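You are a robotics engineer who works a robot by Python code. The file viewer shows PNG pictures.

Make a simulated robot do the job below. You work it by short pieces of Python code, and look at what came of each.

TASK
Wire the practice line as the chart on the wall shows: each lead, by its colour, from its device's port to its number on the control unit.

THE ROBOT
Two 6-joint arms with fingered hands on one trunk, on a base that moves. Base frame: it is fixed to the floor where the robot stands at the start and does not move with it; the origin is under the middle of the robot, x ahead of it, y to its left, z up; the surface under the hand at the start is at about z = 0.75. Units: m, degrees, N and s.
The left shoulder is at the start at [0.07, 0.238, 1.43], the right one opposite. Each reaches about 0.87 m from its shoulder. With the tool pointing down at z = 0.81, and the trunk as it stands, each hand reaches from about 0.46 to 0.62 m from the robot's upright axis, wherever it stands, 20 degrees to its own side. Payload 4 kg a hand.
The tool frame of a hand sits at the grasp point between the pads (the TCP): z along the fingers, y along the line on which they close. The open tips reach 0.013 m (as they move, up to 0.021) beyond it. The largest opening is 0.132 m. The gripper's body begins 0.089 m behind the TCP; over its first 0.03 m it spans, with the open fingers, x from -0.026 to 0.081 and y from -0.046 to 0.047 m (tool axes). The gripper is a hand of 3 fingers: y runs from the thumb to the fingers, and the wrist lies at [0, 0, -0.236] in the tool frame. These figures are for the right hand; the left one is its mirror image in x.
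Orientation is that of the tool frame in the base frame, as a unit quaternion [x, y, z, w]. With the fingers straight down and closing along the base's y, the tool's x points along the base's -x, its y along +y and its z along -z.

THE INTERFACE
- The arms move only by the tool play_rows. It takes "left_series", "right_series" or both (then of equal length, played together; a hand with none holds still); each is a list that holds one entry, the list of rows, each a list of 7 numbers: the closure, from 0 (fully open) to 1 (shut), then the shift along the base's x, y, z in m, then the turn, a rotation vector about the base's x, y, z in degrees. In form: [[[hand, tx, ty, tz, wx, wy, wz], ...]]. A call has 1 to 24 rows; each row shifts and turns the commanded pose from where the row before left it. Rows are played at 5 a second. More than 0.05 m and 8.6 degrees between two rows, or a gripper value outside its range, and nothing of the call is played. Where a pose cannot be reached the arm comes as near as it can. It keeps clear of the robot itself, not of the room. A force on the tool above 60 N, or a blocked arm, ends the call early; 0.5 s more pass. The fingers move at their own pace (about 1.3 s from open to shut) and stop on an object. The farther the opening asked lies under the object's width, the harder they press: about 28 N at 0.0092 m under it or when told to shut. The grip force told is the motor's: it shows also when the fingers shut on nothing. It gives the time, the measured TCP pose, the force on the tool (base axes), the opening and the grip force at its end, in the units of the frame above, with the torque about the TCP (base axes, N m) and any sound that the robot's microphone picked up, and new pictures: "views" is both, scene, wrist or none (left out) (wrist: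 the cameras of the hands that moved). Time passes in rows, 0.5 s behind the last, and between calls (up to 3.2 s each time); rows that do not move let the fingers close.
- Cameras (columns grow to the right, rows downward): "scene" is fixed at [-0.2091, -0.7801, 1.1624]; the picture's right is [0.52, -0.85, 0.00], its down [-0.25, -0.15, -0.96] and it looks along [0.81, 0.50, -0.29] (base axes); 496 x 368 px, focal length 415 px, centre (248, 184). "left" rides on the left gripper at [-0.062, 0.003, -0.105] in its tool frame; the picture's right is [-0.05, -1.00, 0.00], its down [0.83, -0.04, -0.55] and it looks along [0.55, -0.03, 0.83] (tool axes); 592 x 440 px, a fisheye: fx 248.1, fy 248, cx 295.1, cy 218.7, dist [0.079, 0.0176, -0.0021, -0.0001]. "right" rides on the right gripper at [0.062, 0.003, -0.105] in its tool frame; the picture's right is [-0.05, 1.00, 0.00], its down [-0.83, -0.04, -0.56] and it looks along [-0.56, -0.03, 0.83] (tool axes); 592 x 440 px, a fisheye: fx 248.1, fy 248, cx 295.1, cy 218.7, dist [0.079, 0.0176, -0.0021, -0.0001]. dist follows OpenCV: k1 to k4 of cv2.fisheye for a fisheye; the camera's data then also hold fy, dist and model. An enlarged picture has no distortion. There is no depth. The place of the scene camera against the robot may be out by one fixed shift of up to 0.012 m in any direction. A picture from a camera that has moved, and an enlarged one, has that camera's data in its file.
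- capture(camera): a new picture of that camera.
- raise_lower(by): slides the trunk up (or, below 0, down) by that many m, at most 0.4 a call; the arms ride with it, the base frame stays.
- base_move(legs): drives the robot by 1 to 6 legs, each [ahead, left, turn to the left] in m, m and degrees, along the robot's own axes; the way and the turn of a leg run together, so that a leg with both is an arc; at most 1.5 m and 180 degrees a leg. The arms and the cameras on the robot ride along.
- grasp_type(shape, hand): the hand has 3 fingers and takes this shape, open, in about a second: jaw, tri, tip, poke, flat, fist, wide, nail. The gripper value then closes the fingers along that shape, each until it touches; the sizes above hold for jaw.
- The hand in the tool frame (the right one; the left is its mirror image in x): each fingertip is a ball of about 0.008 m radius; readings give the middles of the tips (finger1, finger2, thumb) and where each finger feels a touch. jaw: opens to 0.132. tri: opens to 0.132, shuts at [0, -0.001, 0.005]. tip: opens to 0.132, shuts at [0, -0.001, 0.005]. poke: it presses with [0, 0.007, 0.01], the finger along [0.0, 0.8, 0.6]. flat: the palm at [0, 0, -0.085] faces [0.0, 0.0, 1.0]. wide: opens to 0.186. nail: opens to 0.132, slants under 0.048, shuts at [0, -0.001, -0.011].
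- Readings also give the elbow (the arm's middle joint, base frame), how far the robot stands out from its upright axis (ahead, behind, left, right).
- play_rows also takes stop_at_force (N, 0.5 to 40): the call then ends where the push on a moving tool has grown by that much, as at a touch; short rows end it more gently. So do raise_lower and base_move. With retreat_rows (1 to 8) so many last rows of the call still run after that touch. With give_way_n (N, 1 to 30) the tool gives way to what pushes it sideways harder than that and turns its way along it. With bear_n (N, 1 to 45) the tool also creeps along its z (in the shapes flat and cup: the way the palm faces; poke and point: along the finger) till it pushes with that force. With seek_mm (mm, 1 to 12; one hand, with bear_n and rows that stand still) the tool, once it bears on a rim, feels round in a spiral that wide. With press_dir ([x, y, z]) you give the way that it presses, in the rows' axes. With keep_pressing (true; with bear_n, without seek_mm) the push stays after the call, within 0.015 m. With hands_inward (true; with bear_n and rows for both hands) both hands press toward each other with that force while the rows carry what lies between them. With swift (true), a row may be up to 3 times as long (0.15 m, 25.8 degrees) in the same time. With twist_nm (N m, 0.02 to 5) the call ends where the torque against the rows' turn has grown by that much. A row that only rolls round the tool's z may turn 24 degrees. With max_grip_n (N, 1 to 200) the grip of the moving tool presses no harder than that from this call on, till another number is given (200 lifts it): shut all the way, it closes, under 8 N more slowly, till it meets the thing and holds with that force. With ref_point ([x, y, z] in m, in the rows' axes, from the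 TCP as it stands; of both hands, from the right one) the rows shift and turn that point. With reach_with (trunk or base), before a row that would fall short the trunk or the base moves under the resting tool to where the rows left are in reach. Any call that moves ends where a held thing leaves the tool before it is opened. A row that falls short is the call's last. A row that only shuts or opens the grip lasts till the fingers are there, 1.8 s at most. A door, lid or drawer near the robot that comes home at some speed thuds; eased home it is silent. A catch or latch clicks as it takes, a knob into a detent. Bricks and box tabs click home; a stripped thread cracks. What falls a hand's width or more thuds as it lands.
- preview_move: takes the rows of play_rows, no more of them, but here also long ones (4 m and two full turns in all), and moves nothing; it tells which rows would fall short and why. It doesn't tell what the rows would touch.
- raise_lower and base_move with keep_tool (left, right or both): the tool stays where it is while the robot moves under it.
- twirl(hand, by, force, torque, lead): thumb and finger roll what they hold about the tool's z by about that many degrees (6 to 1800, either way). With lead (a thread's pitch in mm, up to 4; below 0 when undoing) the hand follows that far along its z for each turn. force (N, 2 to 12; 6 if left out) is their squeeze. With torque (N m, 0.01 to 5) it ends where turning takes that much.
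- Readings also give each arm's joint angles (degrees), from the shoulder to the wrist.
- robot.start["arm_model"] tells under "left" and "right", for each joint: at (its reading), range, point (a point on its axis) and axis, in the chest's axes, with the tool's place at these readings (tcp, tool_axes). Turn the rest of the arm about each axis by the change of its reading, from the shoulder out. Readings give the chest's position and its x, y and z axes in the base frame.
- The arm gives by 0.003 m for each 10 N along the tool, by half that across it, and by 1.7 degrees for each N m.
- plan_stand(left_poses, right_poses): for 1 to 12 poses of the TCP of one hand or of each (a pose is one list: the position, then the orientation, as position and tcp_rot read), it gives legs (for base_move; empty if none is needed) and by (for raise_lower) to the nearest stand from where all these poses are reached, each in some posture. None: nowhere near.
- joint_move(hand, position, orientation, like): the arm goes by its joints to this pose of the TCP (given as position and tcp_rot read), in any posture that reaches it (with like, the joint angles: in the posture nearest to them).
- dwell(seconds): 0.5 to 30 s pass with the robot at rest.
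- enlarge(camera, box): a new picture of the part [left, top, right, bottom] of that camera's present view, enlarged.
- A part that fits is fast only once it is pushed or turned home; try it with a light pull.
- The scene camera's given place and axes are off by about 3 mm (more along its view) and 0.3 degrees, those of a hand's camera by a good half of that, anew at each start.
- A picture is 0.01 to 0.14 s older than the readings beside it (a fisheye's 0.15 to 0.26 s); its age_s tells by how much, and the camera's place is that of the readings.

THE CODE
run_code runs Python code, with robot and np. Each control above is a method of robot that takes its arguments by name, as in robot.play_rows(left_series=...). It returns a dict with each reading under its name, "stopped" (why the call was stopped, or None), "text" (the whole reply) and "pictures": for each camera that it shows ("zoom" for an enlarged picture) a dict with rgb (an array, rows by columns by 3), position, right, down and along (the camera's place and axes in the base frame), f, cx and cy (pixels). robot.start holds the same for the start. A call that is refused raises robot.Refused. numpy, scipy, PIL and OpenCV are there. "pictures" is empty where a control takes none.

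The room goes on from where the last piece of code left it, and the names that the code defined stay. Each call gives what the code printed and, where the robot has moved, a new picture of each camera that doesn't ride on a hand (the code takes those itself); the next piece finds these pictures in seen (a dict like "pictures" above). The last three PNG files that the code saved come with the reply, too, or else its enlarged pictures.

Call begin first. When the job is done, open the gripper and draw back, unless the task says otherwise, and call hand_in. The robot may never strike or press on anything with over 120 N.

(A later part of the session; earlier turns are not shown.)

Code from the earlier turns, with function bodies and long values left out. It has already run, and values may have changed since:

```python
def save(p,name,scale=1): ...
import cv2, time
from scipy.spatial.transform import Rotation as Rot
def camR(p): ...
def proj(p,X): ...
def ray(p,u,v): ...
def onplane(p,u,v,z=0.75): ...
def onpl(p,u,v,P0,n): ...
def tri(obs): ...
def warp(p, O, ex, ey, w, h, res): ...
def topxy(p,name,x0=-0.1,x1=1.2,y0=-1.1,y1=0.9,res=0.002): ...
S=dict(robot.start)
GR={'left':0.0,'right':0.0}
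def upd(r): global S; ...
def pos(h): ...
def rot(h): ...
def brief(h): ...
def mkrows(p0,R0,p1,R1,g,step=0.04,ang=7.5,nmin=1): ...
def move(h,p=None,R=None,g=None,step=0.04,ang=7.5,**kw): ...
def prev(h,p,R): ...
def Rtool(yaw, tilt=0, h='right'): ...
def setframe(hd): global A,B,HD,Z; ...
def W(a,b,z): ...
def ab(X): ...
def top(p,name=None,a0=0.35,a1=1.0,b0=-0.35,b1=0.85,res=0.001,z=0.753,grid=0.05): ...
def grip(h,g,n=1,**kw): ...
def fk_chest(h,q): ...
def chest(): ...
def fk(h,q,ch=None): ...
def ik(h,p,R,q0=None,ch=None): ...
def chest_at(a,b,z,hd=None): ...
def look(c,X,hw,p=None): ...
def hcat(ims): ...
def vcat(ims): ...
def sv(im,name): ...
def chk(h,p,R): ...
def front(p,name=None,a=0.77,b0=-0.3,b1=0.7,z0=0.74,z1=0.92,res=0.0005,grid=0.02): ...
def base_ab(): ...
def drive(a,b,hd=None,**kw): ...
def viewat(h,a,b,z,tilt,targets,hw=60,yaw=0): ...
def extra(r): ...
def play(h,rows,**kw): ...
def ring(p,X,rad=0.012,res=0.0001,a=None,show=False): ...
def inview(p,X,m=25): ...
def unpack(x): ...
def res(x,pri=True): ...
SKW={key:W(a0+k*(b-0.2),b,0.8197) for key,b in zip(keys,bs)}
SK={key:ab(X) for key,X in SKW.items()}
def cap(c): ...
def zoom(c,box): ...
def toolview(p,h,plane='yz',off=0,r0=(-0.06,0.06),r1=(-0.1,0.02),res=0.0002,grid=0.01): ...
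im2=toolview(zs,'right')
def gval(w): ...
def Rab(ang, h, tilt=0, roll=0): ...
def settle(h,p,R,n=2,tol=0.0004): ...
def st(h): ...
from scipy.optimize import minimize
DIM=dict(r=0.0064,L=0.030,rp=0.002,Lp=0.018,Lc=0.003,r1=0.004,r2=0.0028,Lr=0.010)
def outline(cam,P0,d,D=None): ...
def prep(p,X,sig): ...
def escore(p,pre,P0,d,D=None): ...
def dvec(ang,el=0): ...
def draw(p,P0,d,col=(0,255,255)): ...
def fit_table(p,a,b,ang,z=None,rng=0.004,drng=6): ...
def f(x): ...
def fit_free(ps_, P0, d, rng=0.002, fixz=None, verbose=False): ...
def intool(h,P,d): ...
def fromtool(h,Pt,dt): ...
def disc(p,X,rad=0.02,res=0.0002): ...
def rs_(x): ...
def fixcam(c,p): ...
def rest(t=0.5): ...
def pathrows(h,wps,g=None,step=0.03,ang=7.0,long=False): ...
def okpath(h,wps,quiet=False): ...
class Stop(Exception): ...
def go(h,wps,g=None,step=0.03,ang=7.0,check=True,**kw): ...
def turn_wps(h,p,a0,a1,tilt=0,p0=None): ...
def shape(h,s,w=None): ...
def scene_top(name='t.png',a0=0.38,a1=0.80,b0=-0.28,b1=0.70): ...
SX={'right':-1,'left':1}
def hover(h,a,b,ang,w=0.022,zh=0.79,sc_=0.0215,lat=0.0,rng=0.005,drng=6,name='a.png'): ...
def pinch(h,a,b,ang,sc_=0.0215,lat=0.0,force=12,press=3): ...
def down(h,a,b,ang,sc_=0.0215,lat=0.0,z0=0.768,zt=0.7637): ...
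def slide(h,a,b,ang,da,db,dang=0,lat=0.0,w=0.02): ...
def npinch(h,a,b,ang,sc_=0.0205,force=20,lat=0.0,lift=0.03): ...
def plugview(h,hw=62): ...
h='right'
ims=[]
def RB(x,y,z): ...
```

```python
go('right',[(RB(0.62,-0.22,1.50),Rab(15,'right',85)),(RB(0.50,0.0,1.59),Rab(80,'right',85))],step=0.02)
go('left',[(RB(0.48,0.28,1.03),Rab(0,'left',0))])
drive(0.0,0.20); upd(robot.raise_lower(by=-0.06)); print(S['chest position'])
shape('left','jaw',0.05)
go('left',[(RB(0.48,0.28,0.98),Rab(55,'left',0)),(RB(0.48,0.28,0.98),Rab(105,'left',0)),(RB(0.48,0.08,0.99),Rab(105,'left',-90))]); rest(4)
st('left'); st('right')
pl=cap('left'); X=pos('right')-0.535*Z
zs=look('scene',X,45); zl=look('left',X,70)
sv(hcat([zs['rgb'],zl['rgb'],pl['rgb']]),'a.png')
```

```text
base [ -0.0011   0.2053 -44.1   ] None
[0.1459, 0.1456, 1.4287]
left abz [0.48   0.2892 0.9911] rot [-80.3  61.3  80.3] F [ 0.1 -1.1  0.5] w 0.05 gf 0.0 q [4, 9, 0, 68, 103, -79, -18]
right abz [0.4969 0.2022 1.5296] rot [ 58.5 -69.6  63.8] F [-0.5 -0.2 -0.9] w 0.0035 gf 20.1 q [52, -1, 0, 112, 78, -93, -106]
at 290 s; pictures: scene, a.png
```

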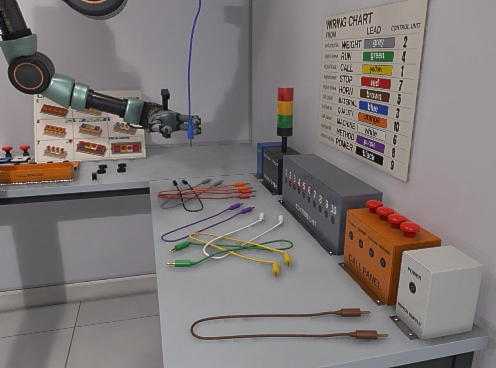

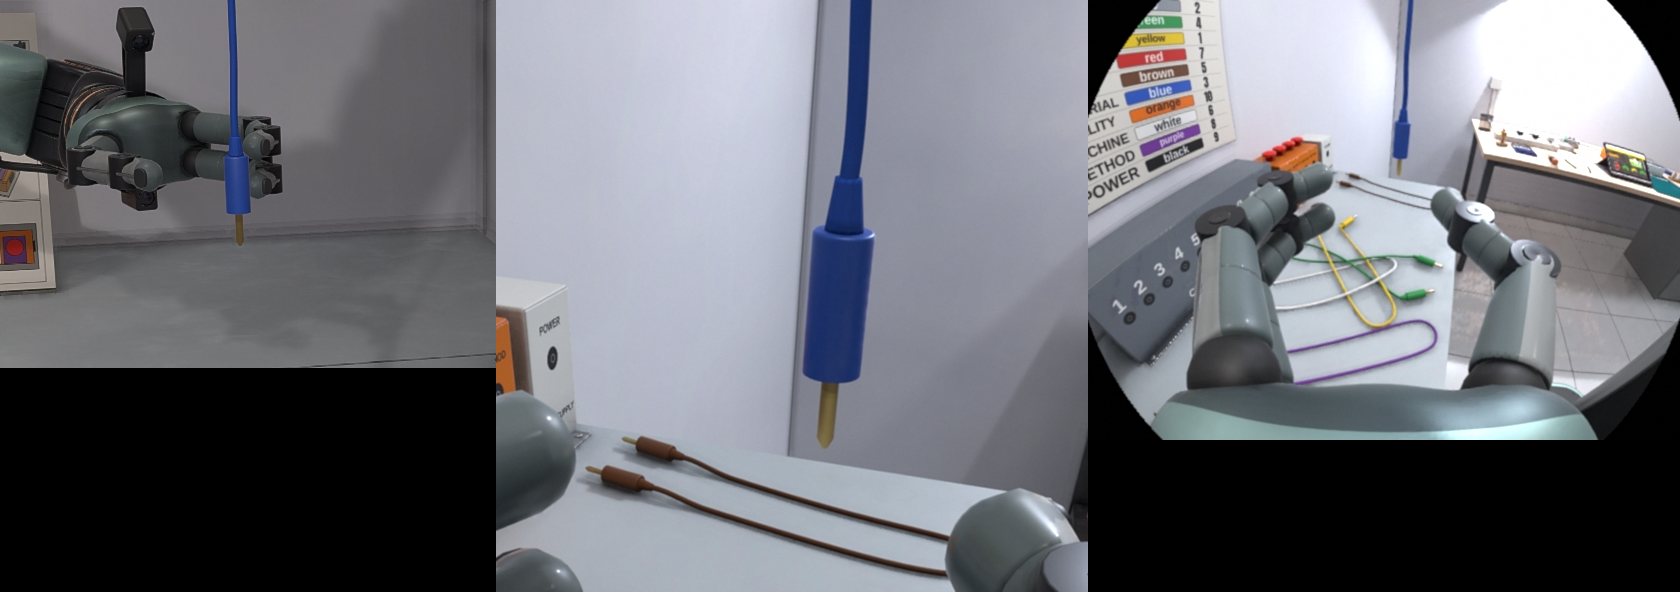

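```python
def basis(d):
    e=np.cross(Z,d) if abs(d[2])<0.9 else np.cross(A,d); e/=np.linalg.norm(e); return e,np.cross(d,e)
def search2d(p,P0,d,rng=0.02,sig=0.0007):
    # slide the outline over the picture
    im,s=prep(p,P0,sig); X,T,Wt=outline(p['position'],P0,d)
    u=proj(p,X); t=proj(p,X+T*1e-4)-u; t/=np.linalg.norm(t,axis=1)[:,None]; n=np.c_[-t[:,1],t[:,0]]
    gx=cv2.Sobel(im,cv2.CV_32F,1,0,ksize=3)/8*2*s; gy=cv2.Sobel(im,cv2.CV_32F,0,1,ksize=3)/8*2*s
    mpp=np.linalg.norm(P0-p['position'])/p['f']; R_=int(rng/mpp); stp=max(1,int(0.0004/mpp)); sh=np.arange(-R_,R_+1,stp)
    Hh,Ww=im.shape[:2]; acc=np.zeros((len(sh),len(sh)),np.float32)
    for ui,ni,w in zip(np.round(u).astype(int),n,Wt):
        yy=np.clip(ui[1]+sh,0,Hh-1)[:,None]; xx=np.clip(ui[0]+sh,0,Ww-1)[None,:]
        df=gx[yy,xx]*ni[0]+gy[yy,xx]*ni[1]; lum=df.mean(2); m=np.sqrt(lum**2+3*((df-lum[...,None])**2).sum(2))
        acc+=w*np.log1p(m/0.5)
    i,j=np.unravel_index(np.argmax(acc),acc.shape); u0=proj(p,P0)
    return u0[0]+sh[j],u0[1]+sh[i],acc[i,j]/Wt.sum()
def fit_free(ps_,P0,d,rng=0.001,prior=None,verbose=False,ns=40,arng=3):
    e,u=basis(d)
    def pose(x):
        dd=d+np.radians(x[3])*e+np.radians(x[4])*u; dd/=np.linalg.norm(dd)
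        return P0+(x[0]*d+x[1]*e+x[2]*u)/1000,dd
    def f(x,pres):
        P,dd=pose(x); s=-np.mean([escore(p,pre,P,dd) for p,pre in zip(ps_,pres)])
        if prior is not None: s+=prior(P,dd)
        return s
    pre1=[prep(p,P0,0.0007) for p in ps_]; pre2=[prep(p,P0,0.00025) for p in ps_]
    rs=np.random.RandomState(0); c=[np.zeros(5)]+[rs.uniform(-1,1,5)*[rng*1000,rng*1000,rng*1000,arng,arng] for i in range(ns)]
    c.sort(key=lambda x:f(x,pre1)); out=[]
    for x in c[:3]:
        for pr_ in(pre1,pre2,pre2):
            r=minimize(f,x,args=(pr_,),method='Nelder-Mead',options=dict(initial_simplex=x+np.vstack([np.zeros(5),np.diag([.6,.4,.6,1.2,1.5])]),xatol=.03,fatol=2e-4)); x=r.x
        out.append((r.fun,x))
    sc,x=min(out,key=lambda t:t[0])
    if verbose: print([ (round(o[0],3),o[1].round(2).tolist()) for o in out])
    return (*pose(x),-sc)
def locate2(ps_,P0,d,rng=0.025):
    for it in range(2):
        ob=[]
        for p in ps_:
            u,v,s=search2d(p,P0,d,rng if it==0 else 0.004); ob.append((p,u,v))
        P0,er=tri(ob)
    print('tri err mm',(np.array(er)*1000).round(1))
    return fit_free(ps_,P0,d)
t0=time.time(); P,dd,sc=locate2([zs,zl],pos('right')-0.553*Z,-Z); print(ab(P),ab(dd),sc,ab(P-pos('right')),time.time()-t0)
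SC_=0.0205
def catchpose(h,P,dd,Rnom):
    x0=Rnom.apply([SX[h],0,0]); v=np.cross(x0,dd); R=Rot.from_rotvec(v/max(np.linalg.norm(v),1e-9)*np.arcsin(min(1,np.linalg.norm(v))))*Rnom
    return P-R.apply([SX[h]*SC_,-0.0006,0.0042]),R
im0=hcat([draw(zs,P,dd),draw(zl,P,dd)])
G,Rg=catchpose('left',P,dd,Rab(105,'left',-90))
G1=G-Rg.apply([0,0,0.03])
go('left',[(G1,Rg)],g=gval(0.04),step=0.015); rest(1)
zs=look('scene',P+0.01*Z,25); zl=look('left',P+0.01*Z,55)
P,dd,sc=locate2([zs,zl],P,dd,0.008); print(intool('left',P,dd),sc)
sv(vcat([im0,hcat([draw(zs,P,dd),draw(zl,P,dd)])]),'a.png')
```

```text
tri err mm [0.9 0.9]
[0.4896 0.1893 0.9812] [ 0.0055 -0.024  -0.9997] 1.4070831406549371 [-0.0074 -0.0128 -0.5484] 4.847486734390259
tri err mm [0.4 0.4]
(array([0.0202, 0.0025, 0.029 ]), array([ 0.9998,  0.0052, -0.0187])) 1.7138993249108296
at 293 s; pictures: scene, a.png
```

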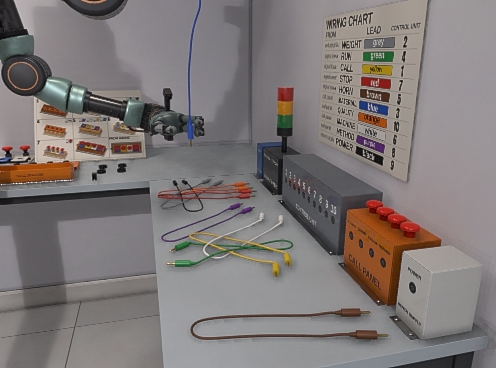

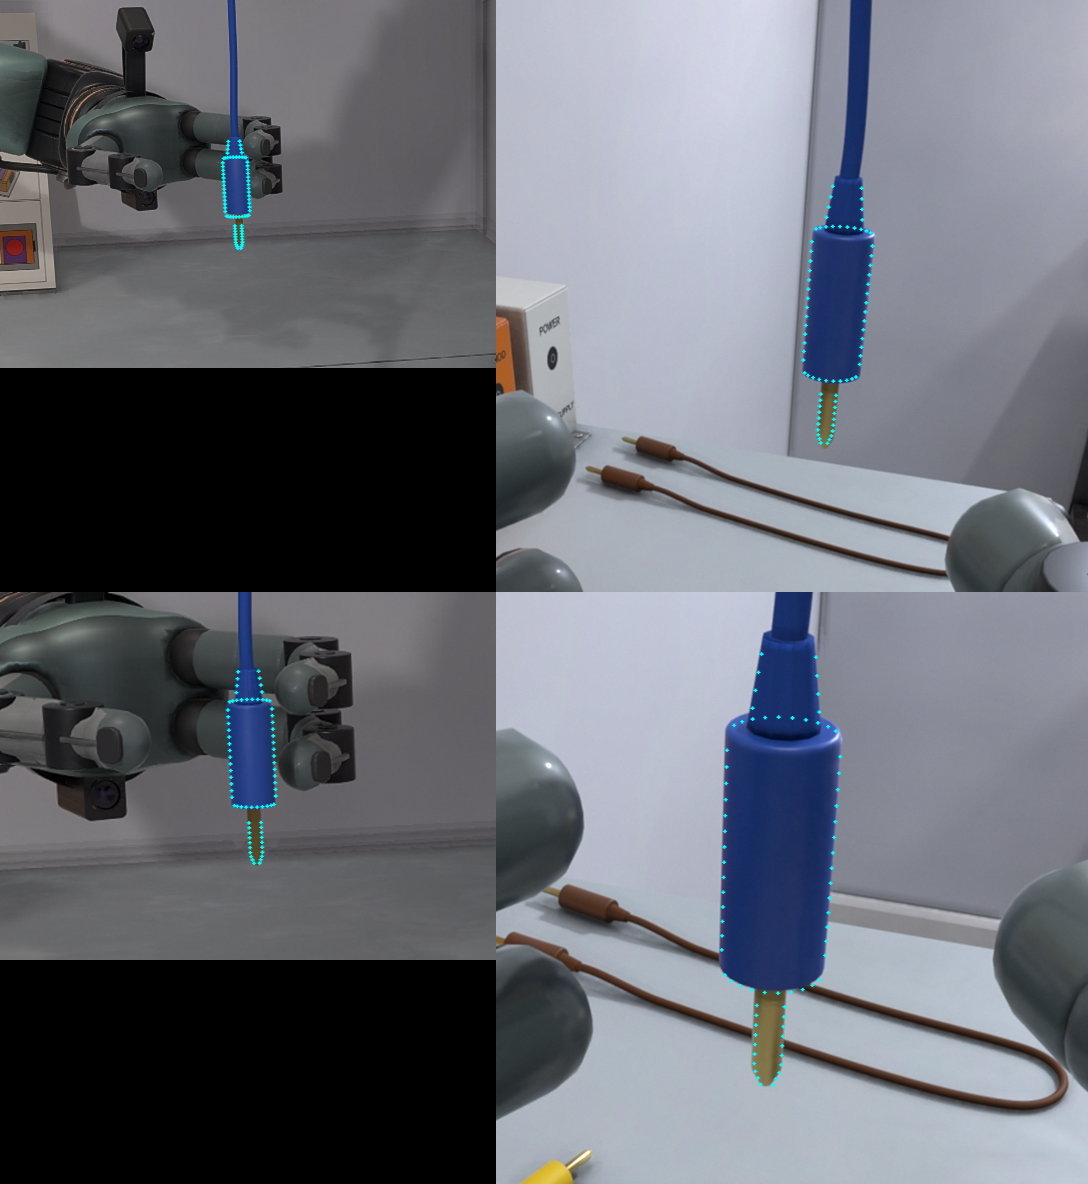

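```python
dv=dd.copy()
pv=lambda P_,d_: 0.02*np.degrees(np.linalg.norm(np.cross(d_,dv)))**2*0.2
P1,d1,sc=fit_free([zl],P,dd,prior=pv); print('hand cam only',intool('left',P1,d1),sc)
G,Rg=catchpose('left',P,dd,Rab(105,'left',-90))
go('left',[(G,Rg)],g=gval(0.03),step=0.008); rest(1)
zs=look('scene',P+0.01*Z,25); zl=look('left',P+0.005*Z,62)
P,dd,sc=locate2([zs,zl],P,dd,0.006); print(intool('left',P,dd),sc)
P1,d1,sc=fit_free([zl],P,dd,prior=pv); print('hand cam only',intool('left',P1,d1),sc)
sv(hcat([draw(zs,P,dd),draw(zl,P1,d1)]),'a.png')
```

```text
hand cam only (array([0.019 , 0.0026, 0.0277]), array([ 0.9998,  0.0057, -0.021 ])) 2.0146310753968484
tri err mm [0.3 0.3]
(array([ 0.0198, -0.0011,  0.0069]), array([ 1.    , -0.0008, -0.0031])) 1.8187302784323072
hand cam only (array([ 0.0194, -0.0012,  0.0061]), array([ 1.    , -0.0026, -0.0033])) 2.045743693423311
at 295 s; pictures: scene, a.png
```

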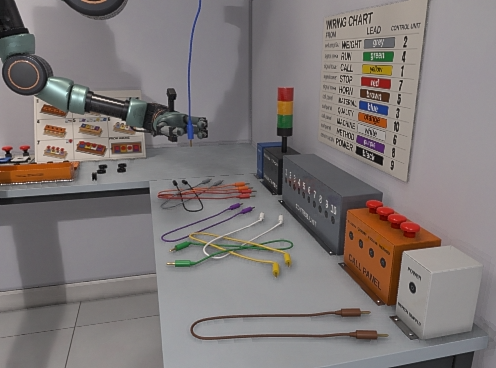

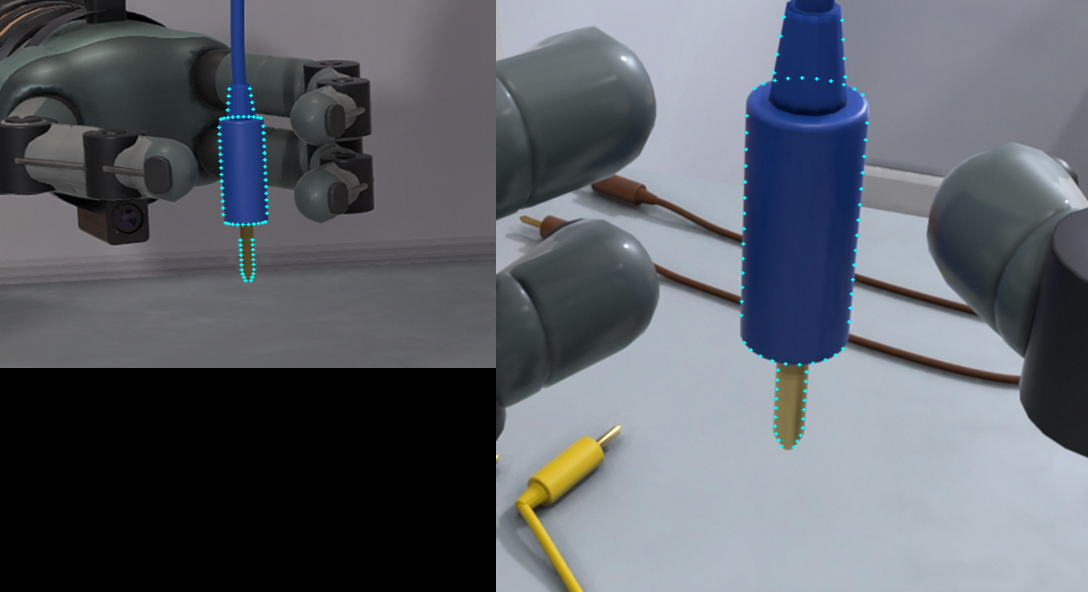

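```python
def tmove(h,v,**kw):
    d=rot(h).apply(v); return play(h,[[GR[h],*map(float,d),0,0,0],[GR[h],0,0,0,0,0,0]],**kw)
tmove('left',[-0.001,-0.0005,0.0025])
zl=look('left',P+0.005*Z,62); P1,d1,sc=fit_free([zl],P1,d1,prior=pv); print('hand cam only',intool('left',P1,d1),sc)
r=grip('left',1.0,1,max_grip_n=5); rest(); st('left'); print(S['left_fingertips'],S.get('left_touch'))
r=grip('left',1.0,2,max_grip_n=20); rest(1); st('left'); print(S['left_fingertips'],S.get('left_touch'))
zs=look('scene',P+0.01*Z,25); zl=plugview('left')
P,dd,sc=fit_free([zs,zl],P1,d1); print(intool('left',P,dd),sc)
sv(hcat([draw(zs,P,dd),draw(zl,P,dd)]),'a.png')
```

```text
hand cam only (array([0.0176, 0.0001, 0.0046]), array([ 1.    , -0.0013,  0.0015])) 2.0396686719616013
left abz [0.4885 0.1951 1.0019] rot [-80.8  61.8  79.8] F [0.6 0.3 0.5] w 0.0078 gf 4.8 q [5, -2, 0, 69, 93, -75, -16]
[[-0.0121, 0.0115, 0.0053], [0.0121, 0.0108, 0.0051], [0.0006, -0.0142, 0.0038]] [[-0.0124, 0.0047, 0.0037], [0.0119, 0.0047, 0.0042], [0.0002, -0.0075, 0.0042]]
left abz [0.4886 0.195  1.0019] rot [-80.8  61.8  79.9] F [ 1.2 -1.1  0.3] w 0.0072 gf 20.2 q [5, -2, 0, 69, 93, -75, -16]
[[-0.0119, 0.0098, 0.0049], [0.0124, 0.0104, 0.005], [0.0002, -0.0126, 0.004]] [[-0.0117, 0.005, 0.0037], [0.0126, 0.0049, 0.0042], [-0.0001, -0.0071, 0.0036]]
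(array([0.0196, 0.0004, 0.0021]), array([ 0.9989,  0.0124, -0.0459])) 1.5644508953461185
at 300 s; pictures: scene, a.png
```

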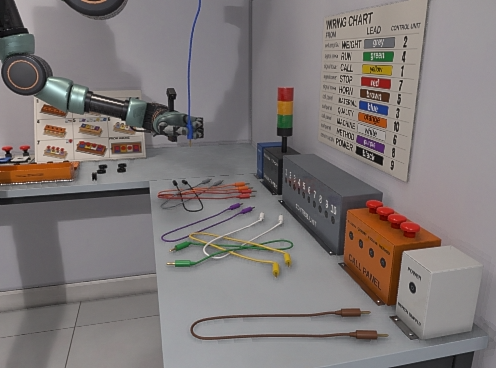

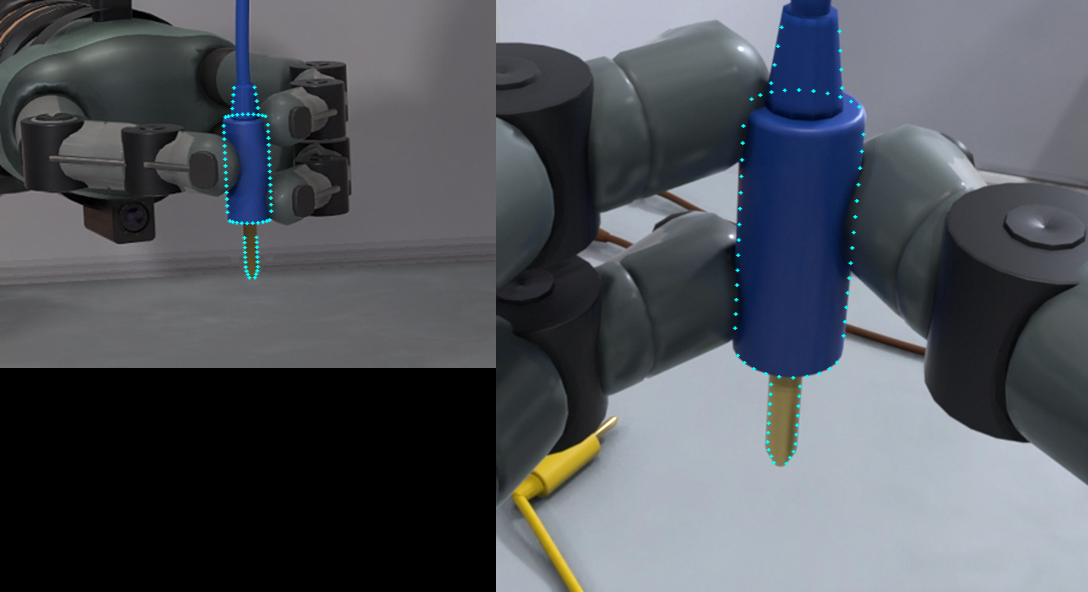

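```python
def sep(): print('sep',np.linalg.norm(pos('left')-pos('right')).round(3))
go('right',[(RB(0.52,-0.04,1.36),Rab(65,'right',75)),(RB(0.58,-0.14,1.20),Rab(35,'right',50))],step=0.025); sep()
go('left',[(RB(0.50,0.10,1.0),Rab(105,'left',-45)),(RB(0.52,0.17,0.98),Rab(90,'left',0))],step=0.025); sep()
s1=cap('scene')
go('right',[(RB(0.56,-0.15,1.0),Rab(0,'right',0,-20))],step=0.025); sep()
go('left',[(RB(0.54,0.19,0.96),Rab(45,'left',0)),(RB(0.54,0.19,0.95),Rab(0,'left',0))],step=0.025); sep()
st('left'); st('right')
for y in [0.2,0.17,0.14,0.11]:
    print(y,okpath('left',[(RB(0.55,y,0.825),Rab(0,'left'))],True),okpath('left',[(RB(0.50,y,0.825),Rab(0,'left'))],True),okpath('left',[(RB(0.55,y,0.825),Rab(0,'left',0,10))],True))
sv(s1['rgb'],'a.png')
```

```text
sep 0.252
sep 0.386
PREVIEW 3 right hand would fall short: row 1, 2, 3 (row 1: the arm would meet the robot's body; short by 0.031 m and 11.0 degrees; no clear posture reaches the last pose from here; it does with the base 0.0 m ahead and 0.1 to the left; it does with the tool turned by [15.0, 0.0, -4.0] degrees about the base axes; with reach_with the robot looks for a place from which the rows are in reach)
Traceback (most recent call last):
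  File "code46", line 6, in <module>
    go('right',[(RB(0.56,-0.15,1.0),Rab(0,'right',0,-20))],step=0.025); sep()
    ~~^^^^^^^^^^^^^^^^^^^^^^^^^^^^^^^^^^^^^^^^^^^^^^^^^^^^^^^^^^^^^^^^
  File "code30", line 33, in go
    if check and not okpath(h,wps): raise Stop('path not reachable')
                                    ^^^^^^^^^^^^^^^^^^^^^^^^^^^^^^^^
Stop: path not reachable
at 307 s; pictures: scene
```

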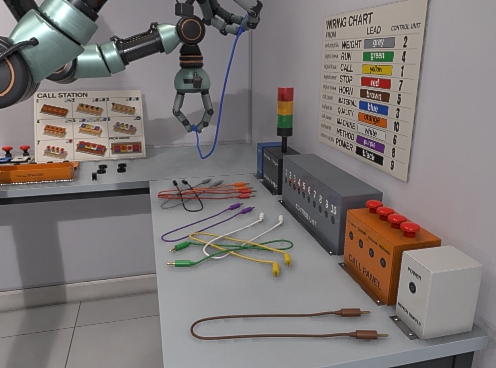

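```python
go('right',[(RB(0.56,-0.13,1.0),Rab(0,'right',0,25))],step=0.025); sep()
go('left',[(RB(0.54,0.21,0.96),Rab(45,'left',0)),(RB(0.54,0.21,0.95),Rab(0,'left',0))],step=0.025); sep()
st('left'); st('right')
for y in [0.2,0.17,0.14,0.11]:
    print(y,[okpath('left',[(RB(x,y,0.825),Rab(0,'left',0,ro))],True) for x,ro in[(0.55,0),(0.5,0),(0.58,0),(0.55,-10)]])
```

```text
sep 0.306
sep 0.344
left abz [0.5381 0.4168 0.9507] rot [ 0.2  0.2 -0.1] F [-0.3  0.5  0.5] w 0.0072 gf 20.2 q [23, -3, 0, 80, -3, -103, -89]
right abz [0.5577 0.0766 1.0011] rot [24.8 -0.2  0.1] F [ 0.4 -0.   0. ] w 0.0035 gf 19.8 q [28, -2, 0, 78, 24, -104, -83]
0.2 [True, True, True, True]
0.17 [True, True, True, True]
0.14 [True, False, True, True]
0.11 [True, False, True, True]
at 313 s; pictures: scene
```

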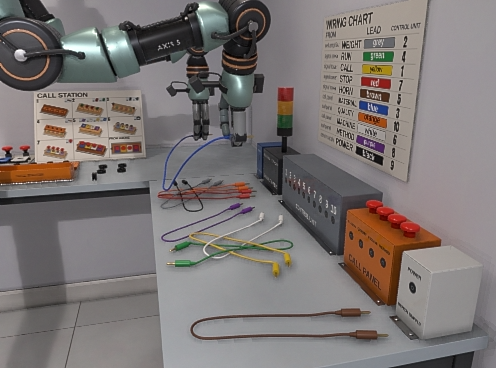

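```python
INH={}
def inhand(h,init=None,show=None):
    rest()
    if init is None:
        init=([0.022*SX[h],-0.001,-0.010 if S[h+'_shape']=='nail' else 0.0035],[SX[h],0,0])
    P,dd=fromtool(h,*map(np.array,init)); v=plugview(h); zs=look('scene',P-0.005*dd,20)
    P,dd,sc=locate2([v,zs],P,dd,0.006); INH[h]=intool(h,P,dd); print('in hand',h,(INH[h][0]*1000).round(1),np.degrees(INH[h][1][1:]).round(1),round(sc,2))
    return hcat([draw(v,P,dd),draw(zs,P,dd)])
def plugpose(h,key,gap,roll=0,off=(0,0),pitch=0):
    # tool pose that puts the pin's tip `gap` before the socket
    Pt,dt=INH[h]; Rn=Rab(0,h,0,roll); x0=Rn.apply(dt); tg=dvec(0,pitch); v=np.cross(x0,tg); R=Rot.from_rotvec(v)*Rn
    tip=SKW[key]-gap*A+off[0]*B+off[1]*Z
    return tip-R.apply(Pt+DIM['Lp']*dt),R
def ringfix(h,p,key):
    P,sc,im=ring(p,SK[key],0.009)
    if sc<0.6: print('ring weak',sc); return p,sc
    d=P-p['position']; d/=np.linalg.norm(d); e=SKW[key]-P; e-=d*(e@d)
    p=dict(p); p['position']=p['position']+e; p['shift']=e
    return p,sc
def measure(h,key,usescene=True):
    rest(); P,dd=fromtool(h,*INH[h]); tip=P+DIM['Lp']*dd
    v=look(h,(P+SKW[key])/2-0.012*dd,66); v,sc=ringfix(h,v,key); P=P+v.get('shift',0)
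    zs=look('scene',P+0.005*dd,16)
    P,dd,s=fit_free([v,zs],P,dd,rng=0.0015,arng=1.5); tip=P+DIM['Lp']*dd; e=ab(tip-SKW[key])
    print('tip-socket mm',(e*1000).round(1),'dir deg',np.degrees(ab(dd)[1:]).round(1),'sc %.2f ring %.2f'%(s,sc),'shift',(ab(v.get('shift',np.zeros(3)))*1000).round(1))
    ims=[]
    for p in(v,zs):
        im=draw(p,P,dd); u=proj(p,SKW[key]); cv2.drawMarker(im,(int(u[0]),int(u[1])),(255,255,0),cv2.MARKER_CROSS,10,1); ims.append(im)
    return e,dd,hcat(ims)
drive(0.10,0.135)
go('left',[(W(0.66,0.33,0.90),Rab(0,'left'))]); go('right',[(W(0.66,-0.025,0.89),Rab(0,'right'))]); sep()
drive(0.20,0.135,keep_tool='both')
go('right',[(W(0.68,-0.025,0.83),Rab(0,'right'))])
im=inhand('right')
G,Rg=plugpose('right','MATERIAL',0.015); go('right',[(G,Rg)],step=0.01); st('right')
e,dd,im2=measure('right','MATERIAL')
sv(vcat([im,im2]),'a.png')
```

```text
base [  0.0956   0.1369 -45.3   ] None
sep 0.352
base [  0.1245   0.1348 -44.5   ] None
tri err mm [0. 0.]
in hand right [-23.3  -0.5  -4.9] [-1.  -0.2] 1.17
PREVIEW 1 right hand would fall short: row 1 (row 1: the arm is stretched; short by 0.006 m and 0.0 degrees; the last pose is in reach with the trunk moved by -0.1 m; with reach_with the robot looks for a place from which the rows are in reach)
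Traceback (most recent call last):
  File "code48", line 36, in <module>
    G,Rg=plugpose('right','MATERIAL',0.015); go('right',[(G,Rg)],step=0.01); st('right')
                                             ~~^^^^^^^^^^^^^^^^^^^^^^^^^^^^
  File "code30", line 33, in go
    if check and not okpath(h,wps): raise Stop('path not reachable')
                                    ^^^^^^^^^^^^^^^^^^^^^^^^^^^^^^^^
Stop: path not reachable
at 321 s; pictures: scene, 480_zoom.png, 482_zoom.png
```

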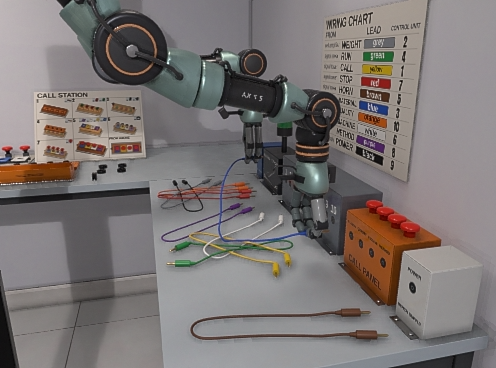

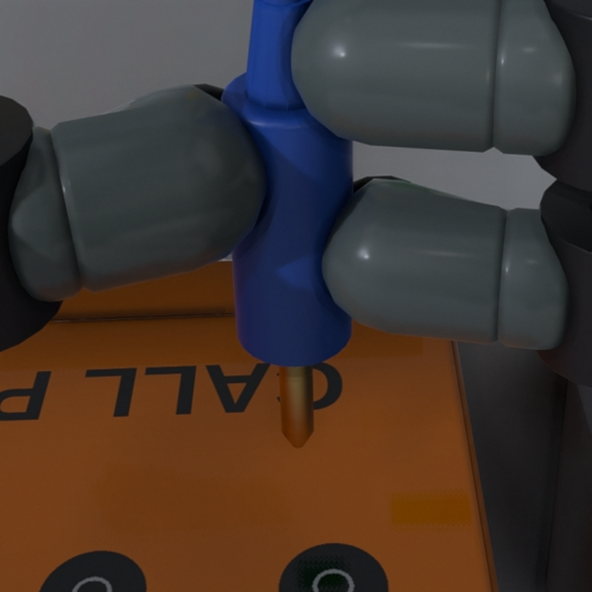

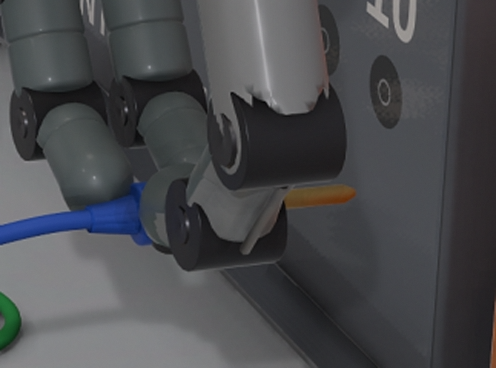

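```python
go('left',[(W(0.63,0.33,0.93),Rab(0,'left',0,-10))]); go('right',[(W(0.645,-0.045,0.83),Rab(0,'right'))]); sep()
drive(0.19,0.14); st('right'); st('left')
G,Rg=plugpose('right','MATERIAL',0.015); go('right',[(G,Rg)],step=0.01); st('right')
e,dd,im2=measure('right','MATERIAL')
sv(im2,'a.png')
```

```text
sep 0.387
base [  0.1884   0.1359 -44.6   ] None
right abz [ 0.7106 -0.0362  0.8319] rot [0.2 0.2 0.1] F [-0.4 -0.1 -0.6] w 0.0028 gf 19.9 q [20, -7, 0, 62, -7, -82, -87]
left abz [0.6936 0.3378 0.931 ] rot [-10.   -0.1   0.2] F [-0.3  1.3 -0.2] w 0.0072 gf 19.3 q [15, 0, 0, 87, 11, -102, -88]
right abz [ 0.7139 -0.0263  0.8149] rot [0.1 0.1 0.8] F [ 0.8  0.3 -0.5] w 0.0028 gf 20.1 q [23, -8, 0, 55, -8, -78, -86]
tip-socket mm [-15.5  -3.8   0.3] dir deg [-1.   0.2] sc 1.25 ring 0.91 shift [-0.5  0.1 -0.6]
at 328 s; pictures: scene, a.png
```

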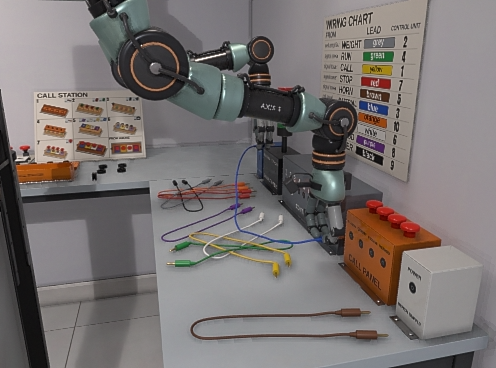

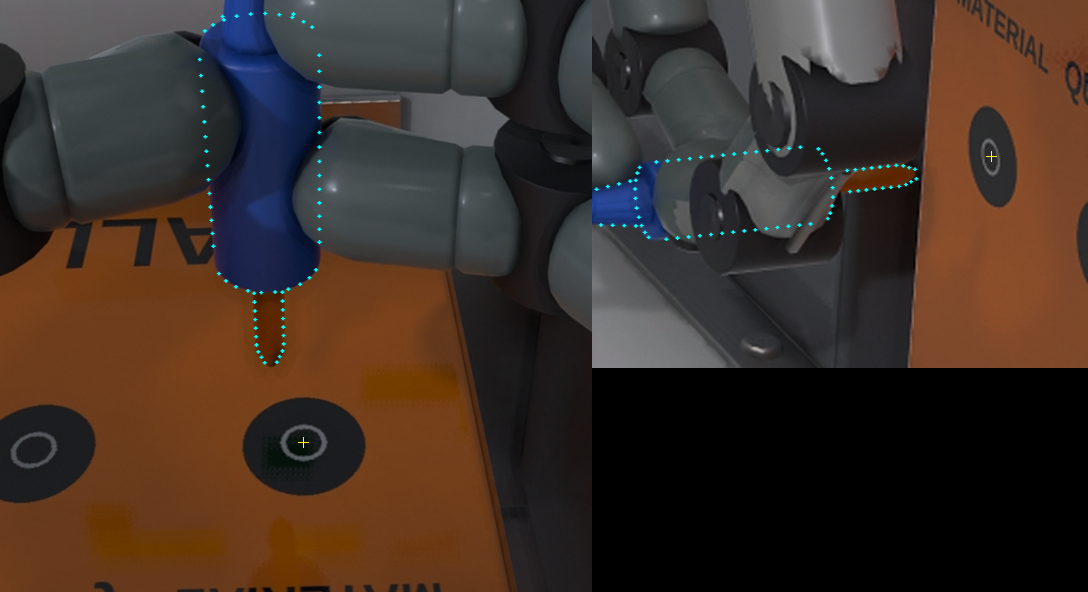

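```python
def rel(h,da=0,db=0,dz=0,w=(0,0,0),n=1,**kw):
    d=W(da,db,dz)/n; w=np.asarray(w,float)/n
    return play(h,[[GR[h],*map(float,d),*map(float,w)]]*n,**kw)
def correct(h,key,e,dd,gap,turn=True):
    w=np.degrees(np.cross(dd,A)) if turn else np.zeros(3)
    Pt,dt=INH[h]; arm=rot(h).apply(Pt+DIM['Lp']*dt); dtip=ab(np.cross(np.radians(w),arm))
    d=np.array([-gap,0,0])-e-dtip
    rel(h,*d,w=w,n=max(1,int(np.linalg.norm(d)/0.006)))
_m=measure
def measure(h,key,usescene=True):
    rest(); P,dd=fromtool(h,*INH[h])
    v=look(h,(P+SKW[key])/2-0.014*dd,66); v,sc=ringfix(h,v,key); sh=v.get('shift',np.zeros(3)); P=P+sh
    zs=look('scene',P+0.005*dd,16)
    P,dd,s=fit_free([v,zs],P,dd,rng=0.0015,arng=1.5); tip=P+DIM['Lp']*dd; e=ab(tip-SKW[key]); INH[h]=intool(h,P-sh,dd)
    print('tip-socket mm',(e*1000).round(1),'dir',np.degrees(ab(dd)[1:]).round(1),'sc %.2f ring %.2f'%(s,sc),'shift',(ab(sh)*1000).round(1),'inhand',(INH[h][0]*1000).round(1))
    ims=[]
    for p in(v,zs):
        im=draw(p,P,dd); u=proj(p,SKW[key]); cv2.drawMarker(im,(int(u[0]),int(u[1])),(255,255,0),cv2.MARKER_CROSS,10,1); ims.append(im)
    return e,dd,hcat(ims)
h='right'; key='MATERIAL'
e,dd,im=measure(h,key)
correct(h,key,e,dd,0.004); st(h); e,dd,im=measure(h,key)
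correct(h,key,e,dd,0.002,False); st(h); e,dd,im=measure(h,key)
sv(im,'a.png')
```

```text
tip-socket mm [-15.4  -3.9   0.2] dir [-1.1 -0. ] sc 1.25 ring 0.92 shift [-0.4  0.1 -0.5] inhand [-22.6  -2.8  -5.9]
right abz [ 0.7251 -0.0239  0.8153] rot [0.  0.3 1.8] F [-0.1  0.2 -0.2] w 0.0028 gf 19.8 q [26, -8, 0, 50, -7, -76, -87]
tip-socket mm [-3.8  0.1  0.7] dir [-0.2 -0. ] sc 1.22 ring 0.85 shift [-0.5 -0.3 -0.5] inhand [-22.8  -1.6  -5.8]
right abz [ 0.7255 -0.0246  0.8134] rot [-0.   0.4  1.8] F [-0.2  0.1 -0.5] w 0.0028 gf 20.3 q [26, -8, 0, 49, -7, -76, -87]
tip-socket mm [-2.5  0.4  0.2] dir [-0.1 -0.1] sc 1.24 ring 0.73 shift [-0.4  0.4 -0.4] inhand [-23.5  -1.3  -6.7]
at 331 s; pictures: scene, a.png
```

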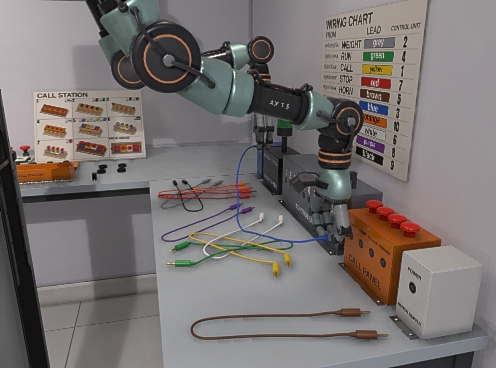

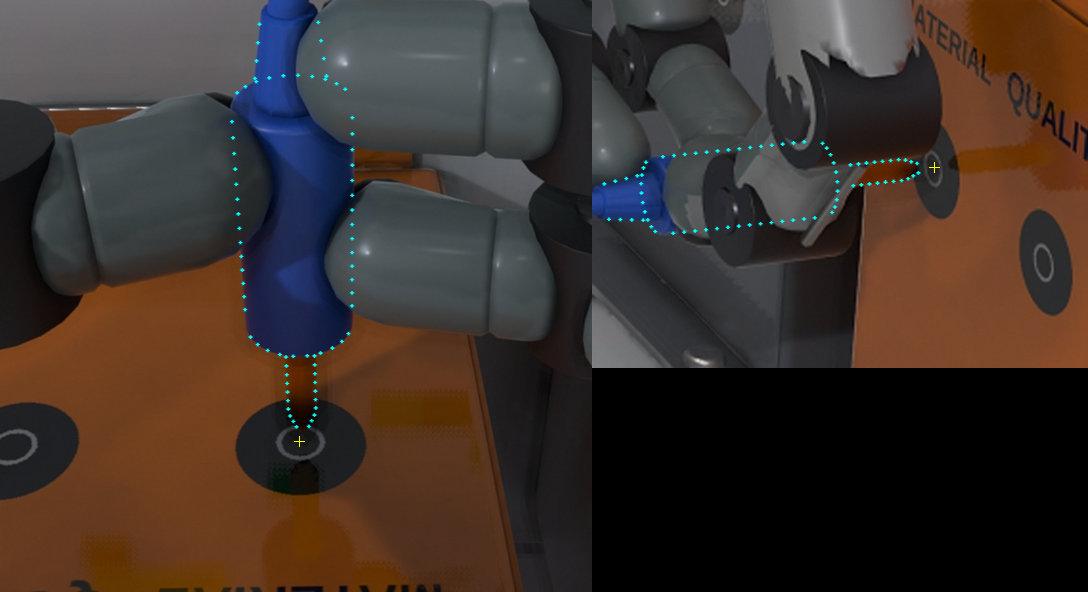

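```python
def fmean(h,t=0.6):
    rest(t); return ab(S[h+'_ft_force'])
F0=fmean(h); a_start=ab(pos(h))[0]
for i in range(7):
    r=rel(h,0.003,n=2,stop_at_force=8); F=fmean(h)-F0
    print(i,'adv %.1f'%((ab(pos(h))[0]-a_start)*1000),ab(pos(h))[1:],'F',F.round(1),'T',ab(S[h+'_torque']).round(2),S[h+'_gripper_width'])
    if r['stopped'] or np.linalg.norm(F)>8: break
def sockview(h,key):
    v=look(h,SKW[key]-0.018*A,66); zs=look('scene',SKW[key]-0.015*A,16); return hcat([v['rgb'],zs['rgb']])
sv(sockview(h,key),'a.png')
```

```text
0 adv 2.3 [-0.0237  0.8129] F [-0.7  0.7  1.7] T [ 0.    0.   -0.03] 0.0028
1 adv 4.2 [-0.0228  0.813 ] F [-0.6 -0.7  0.6] T [ 0.01 -0.01  0.01] 0.0028
2 adv 7.6 [-0.0244  0.8134] F [-1.1 -0.3  0.8] T [-0.03 -0.01 -0.01] 0.0028
3 adv 9.8 [-0.0221  0.8126] F [-4.3 -0.3  1.4] T [ 0.05 -0.06 -0.01] 0.0032
4 adv 12.0 [-0.0224  0.8125] F [-2.5 -0.6  0.6] T [-0.01 -0.04 -0.05] 0.0032
5 adv 15.1 [-0.0227  0.8123] F [-4.6  0.3  2.4] T [ 0.01 -0.07 -0.05] 0.0032
6 adv 15.6 [-0.0227  0.8121] F [-8.1 -1.   3. ] T [-0.01 -0.08 -0.06] 0.0032
at 342 s; pictures: scene, a.png
```

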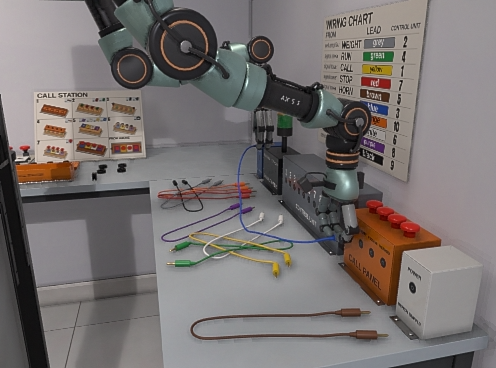

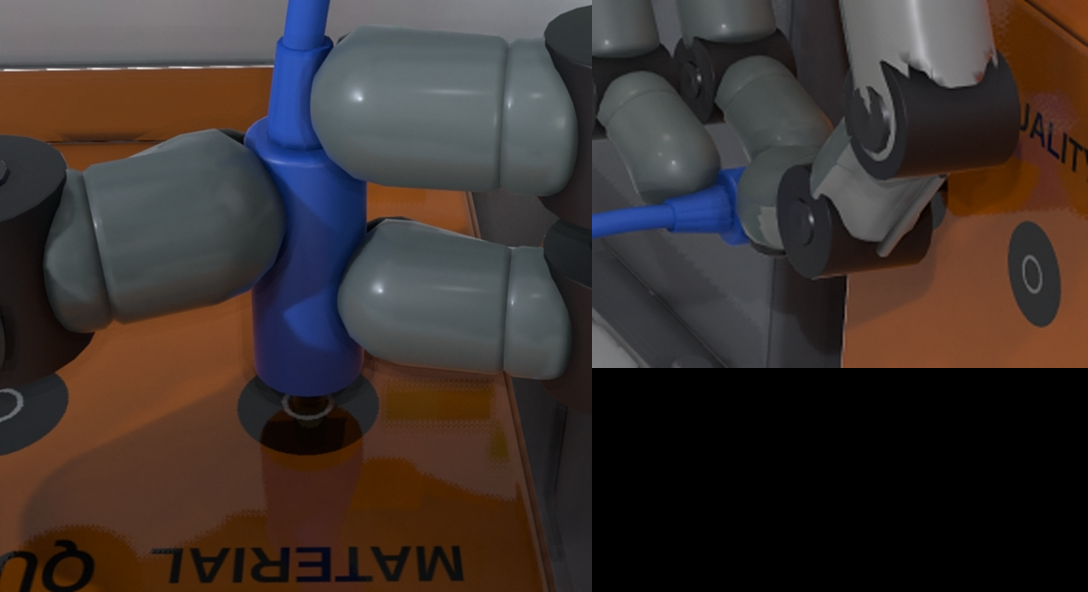

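```python
def gapfit(h,key,g0=0.002):
    # depth of a seated plug, with its axis taken as the socket's
    v=look(h,SKW[key]-0.018*A,66); pre=prep(v,SKW[key],0.00025); best=[]
    for g in np.arange(-0.003,0.016,0.0002):
        for db in np.arange(-0.002,0.00201,0.0005):
            P=SKW[key]-g*A+db*B; best.append((escore(v,pre,P,A),g,db))
    s,g,db=max(best); print('gap mm %.1f db %.1f sc %.2f'%(g*1000,db*1000,s)); return g,draw(v,SKW[key]-g*A+db*B,A)
g,im=gapfit(h,key)
rel(h,0,0,0.0006)
for i in range(6):
    r=rel(h,0.002,n=2,stop_at_force=10); F=fmean(h)-F0
    print(i,'adv %.1f'%((ab(pos(h))[0]-a_start)*1000),ab(pos(h))[1:],'F',F.round(1),'T',ab(S[h+'_torque']).round(2),S[h+'_gripper_width'])
    if r['stopped'] or np.linalg.norm(F)>17 or 'heard' in r['text']: break
g,im2=gapfit(h,key); print(S['right_touch'])
sv(hcat([im,im2]),'a.png')
```

```text
gap mm 8.0 db 1.0 sc 1.01
0 adv 18.5 [-0.0227  0.813 ] F [-10.    0.5   2.2] T [ 0.04 -0.1  -0.01] 0.003
1 adv 18.8 [-0.0225  0.8128] F [-11.9  -2.4   3.2] T [-0.02 -0.13 -0.03] 0.0031
2 adv 18.9 [-0.0234  0.8127] F [-15.7  -0.8   4.4] T [-0.   -0.11 -0.07] 0.0037
  >> heard: snap
3 adv 23.8 [-0.0216  0.8127] F [-11.5  -1.6   2.7] T [-0.02 -0.1  -0.04] 0.0038
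gap mm -3.0 db 1.5 sc 0.82
[[0.0082, 0.0014, -0.0064], [-0.0116, 0.0038, -0.0078], [-0.0014, -0.0061, -0.0079]]
at 348 s; pictures: scene, a.png
```

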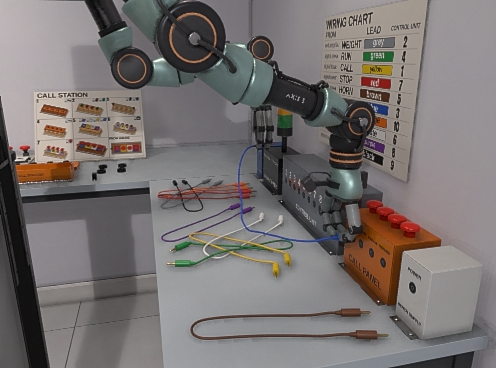

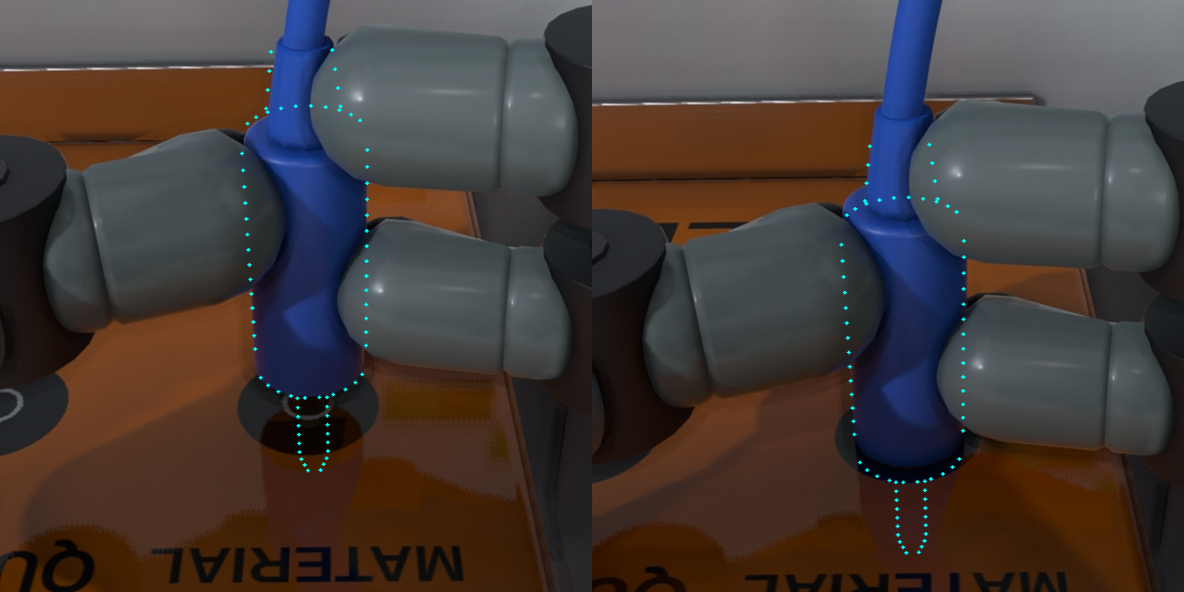

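```python
def unload(h,F0,tol=1.5,n=5):
    for i in range(n):
        F=fmean(h)-F0
        if np.linalg.norm(F)<tol: break
        d=np.clip(F*np.array([0.0003,0.0003,0.0003]),-0.003,0.003); rel(h,*d)
    print('unloaded',F.round(1),ab(pos(h))); return F
F=unload(h,F0); a1=ab(pos(h))[0]
for i in range(4):
    rel(h,-0.0007); F=fmean(h)-F0; print('pull',((ab(pos(h))[0]-a1)*1000).round(1),F.round(1))
    if F[0]>3: break
im1=sockview(h,key)
unload(h,F0)
grip(h,gval(0.02),2); st(h)
rel(h,-0.004,0,0.04,n=6,stop_at_force=4); rel(h,-0.03,0,0.02,n=4); rest()
sv(vcat([im1,sockview(h,key)]),'a.png')
```

```text
unloaded [-2.4  1.  -2. ] [ 0.7481 -0.0231  0.8152]
pull -0.1 [ 3.1 -2.3 -2.4]
unloaded [-2.6 -1.8  0.8] [ 0.748  -0.023   0.8152]
right abz [ 0.7482 -0.0232  0.8146] rot [0.  0.  2.1] F [ 0.4 -0.   0.2] w 0.0194 gf 0.1 q [32, -8, 0, 40, -7, -72, -86]
at 365 s; pictures: scene, a.png
```

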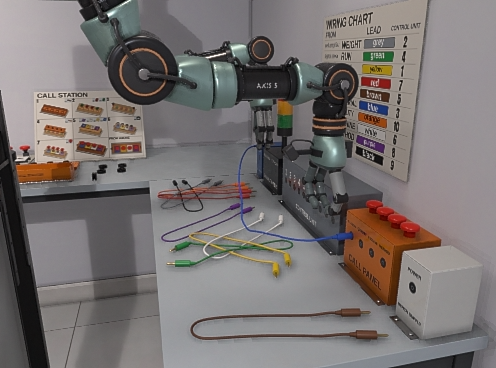

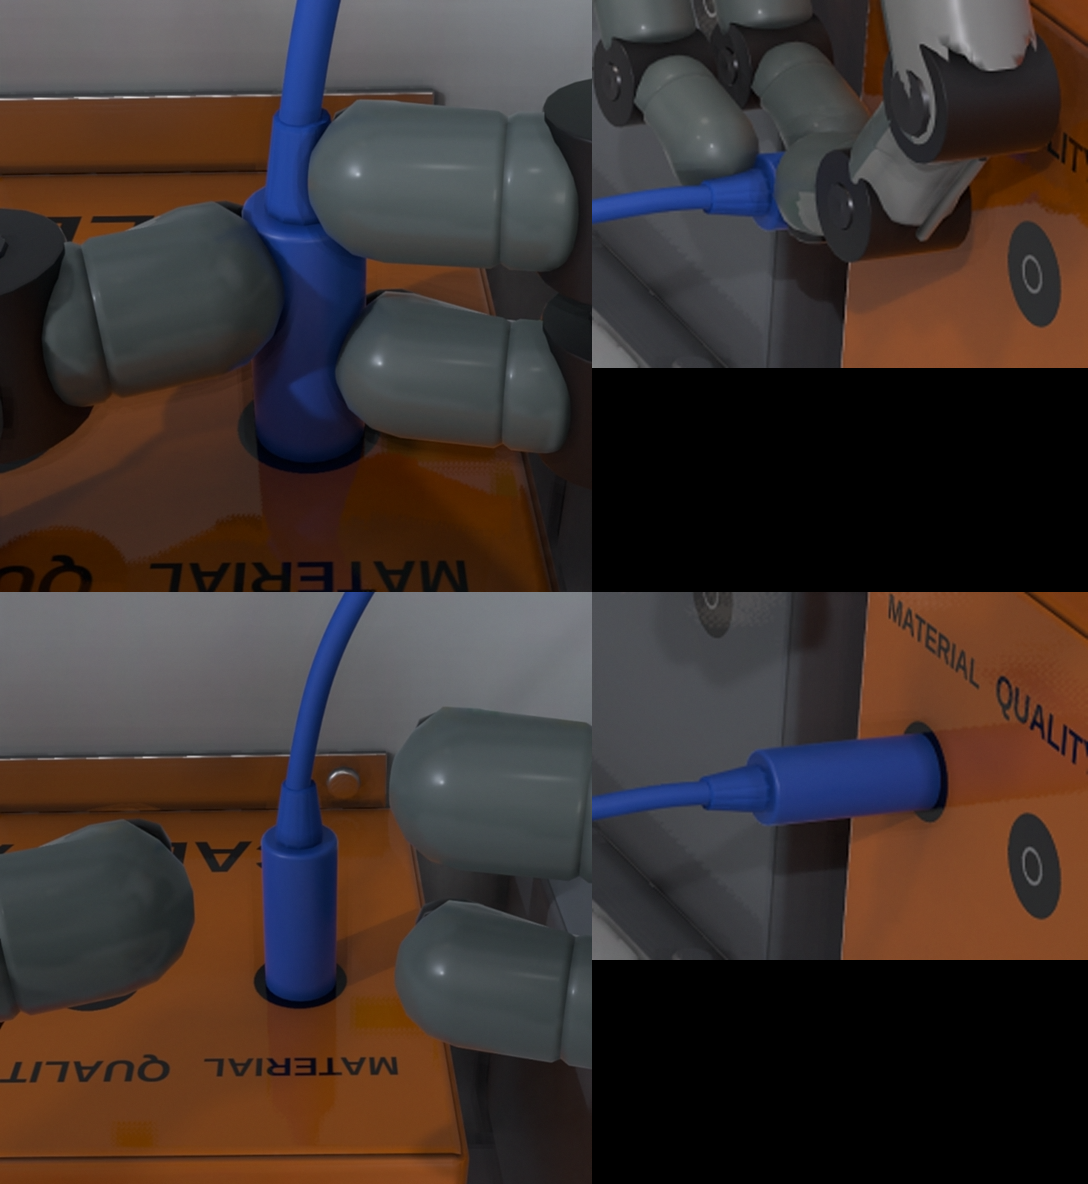

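```python
def park(h):
    s=1 if h=='left' else -1
    go(h,[(RB(0.50,0.30*s,1.0),Rab(0,h,0))])
def align(h,key,roll=0,first=0.015):
    G,Rg=plugpose(h,key,first,roll); go(h,[(G,Rg)],step=0.01)
    e,dd,im=measure(h,key)
    for gap in(0.004,0.0022,0.0022,0.0022):
        correct(h,key,e,dd,gap,turn=np.degrees(np.linalg.norm(np.cross(dd,A)))>0.6); e,dd,im=measure(h,key)
        if gap<0.003 and np.hypot(e[1],e[2])<0.0006: break
    return e,im
park('right')
h='left'; key='3'
go(h,[(W(0.68,0.30,0.84),Rab(0,h))])
im0=inhand(h)
e,im=align(h,key); st(h)
sv(vcat([im0,im]),'a.png')
```

```text
tri err mm [0.2 0.2]
in hand left [17.4 -0.6  2. ] [ 0.9 -1.9] 1.17
tip-socket mm [-14.4  -0.7   1.9] dir [0.2 0.1] sc 1.19 ring 0.96 shift [0. 0. 0.] inhand [17.7  1.2  2.7]
tip-socket mm [-4.6  0.4  0.5] dir [0.1 0.2] sc 1.20 ring 0.95 shift [0.1 0.1 0.1] inhand [16.4  0.8  2.6]
tip-socket mm [-2.4 -0.4 -0.4] dir [0.3 0.1] sc 1.17 ring 0.89 shift [0.3 0.3 0.3] inhand [17.  -0.1  1.4]
left abz [0.7318 0.2941 0.821 ] rot [-0.1  1.8  0.9] F [0.1 0.3 0.3] w 0.0073 gf 20.1 q [29, -8, 0, 47, -7, -78, -83]
at 374 s; pictures: scene, a.png
```

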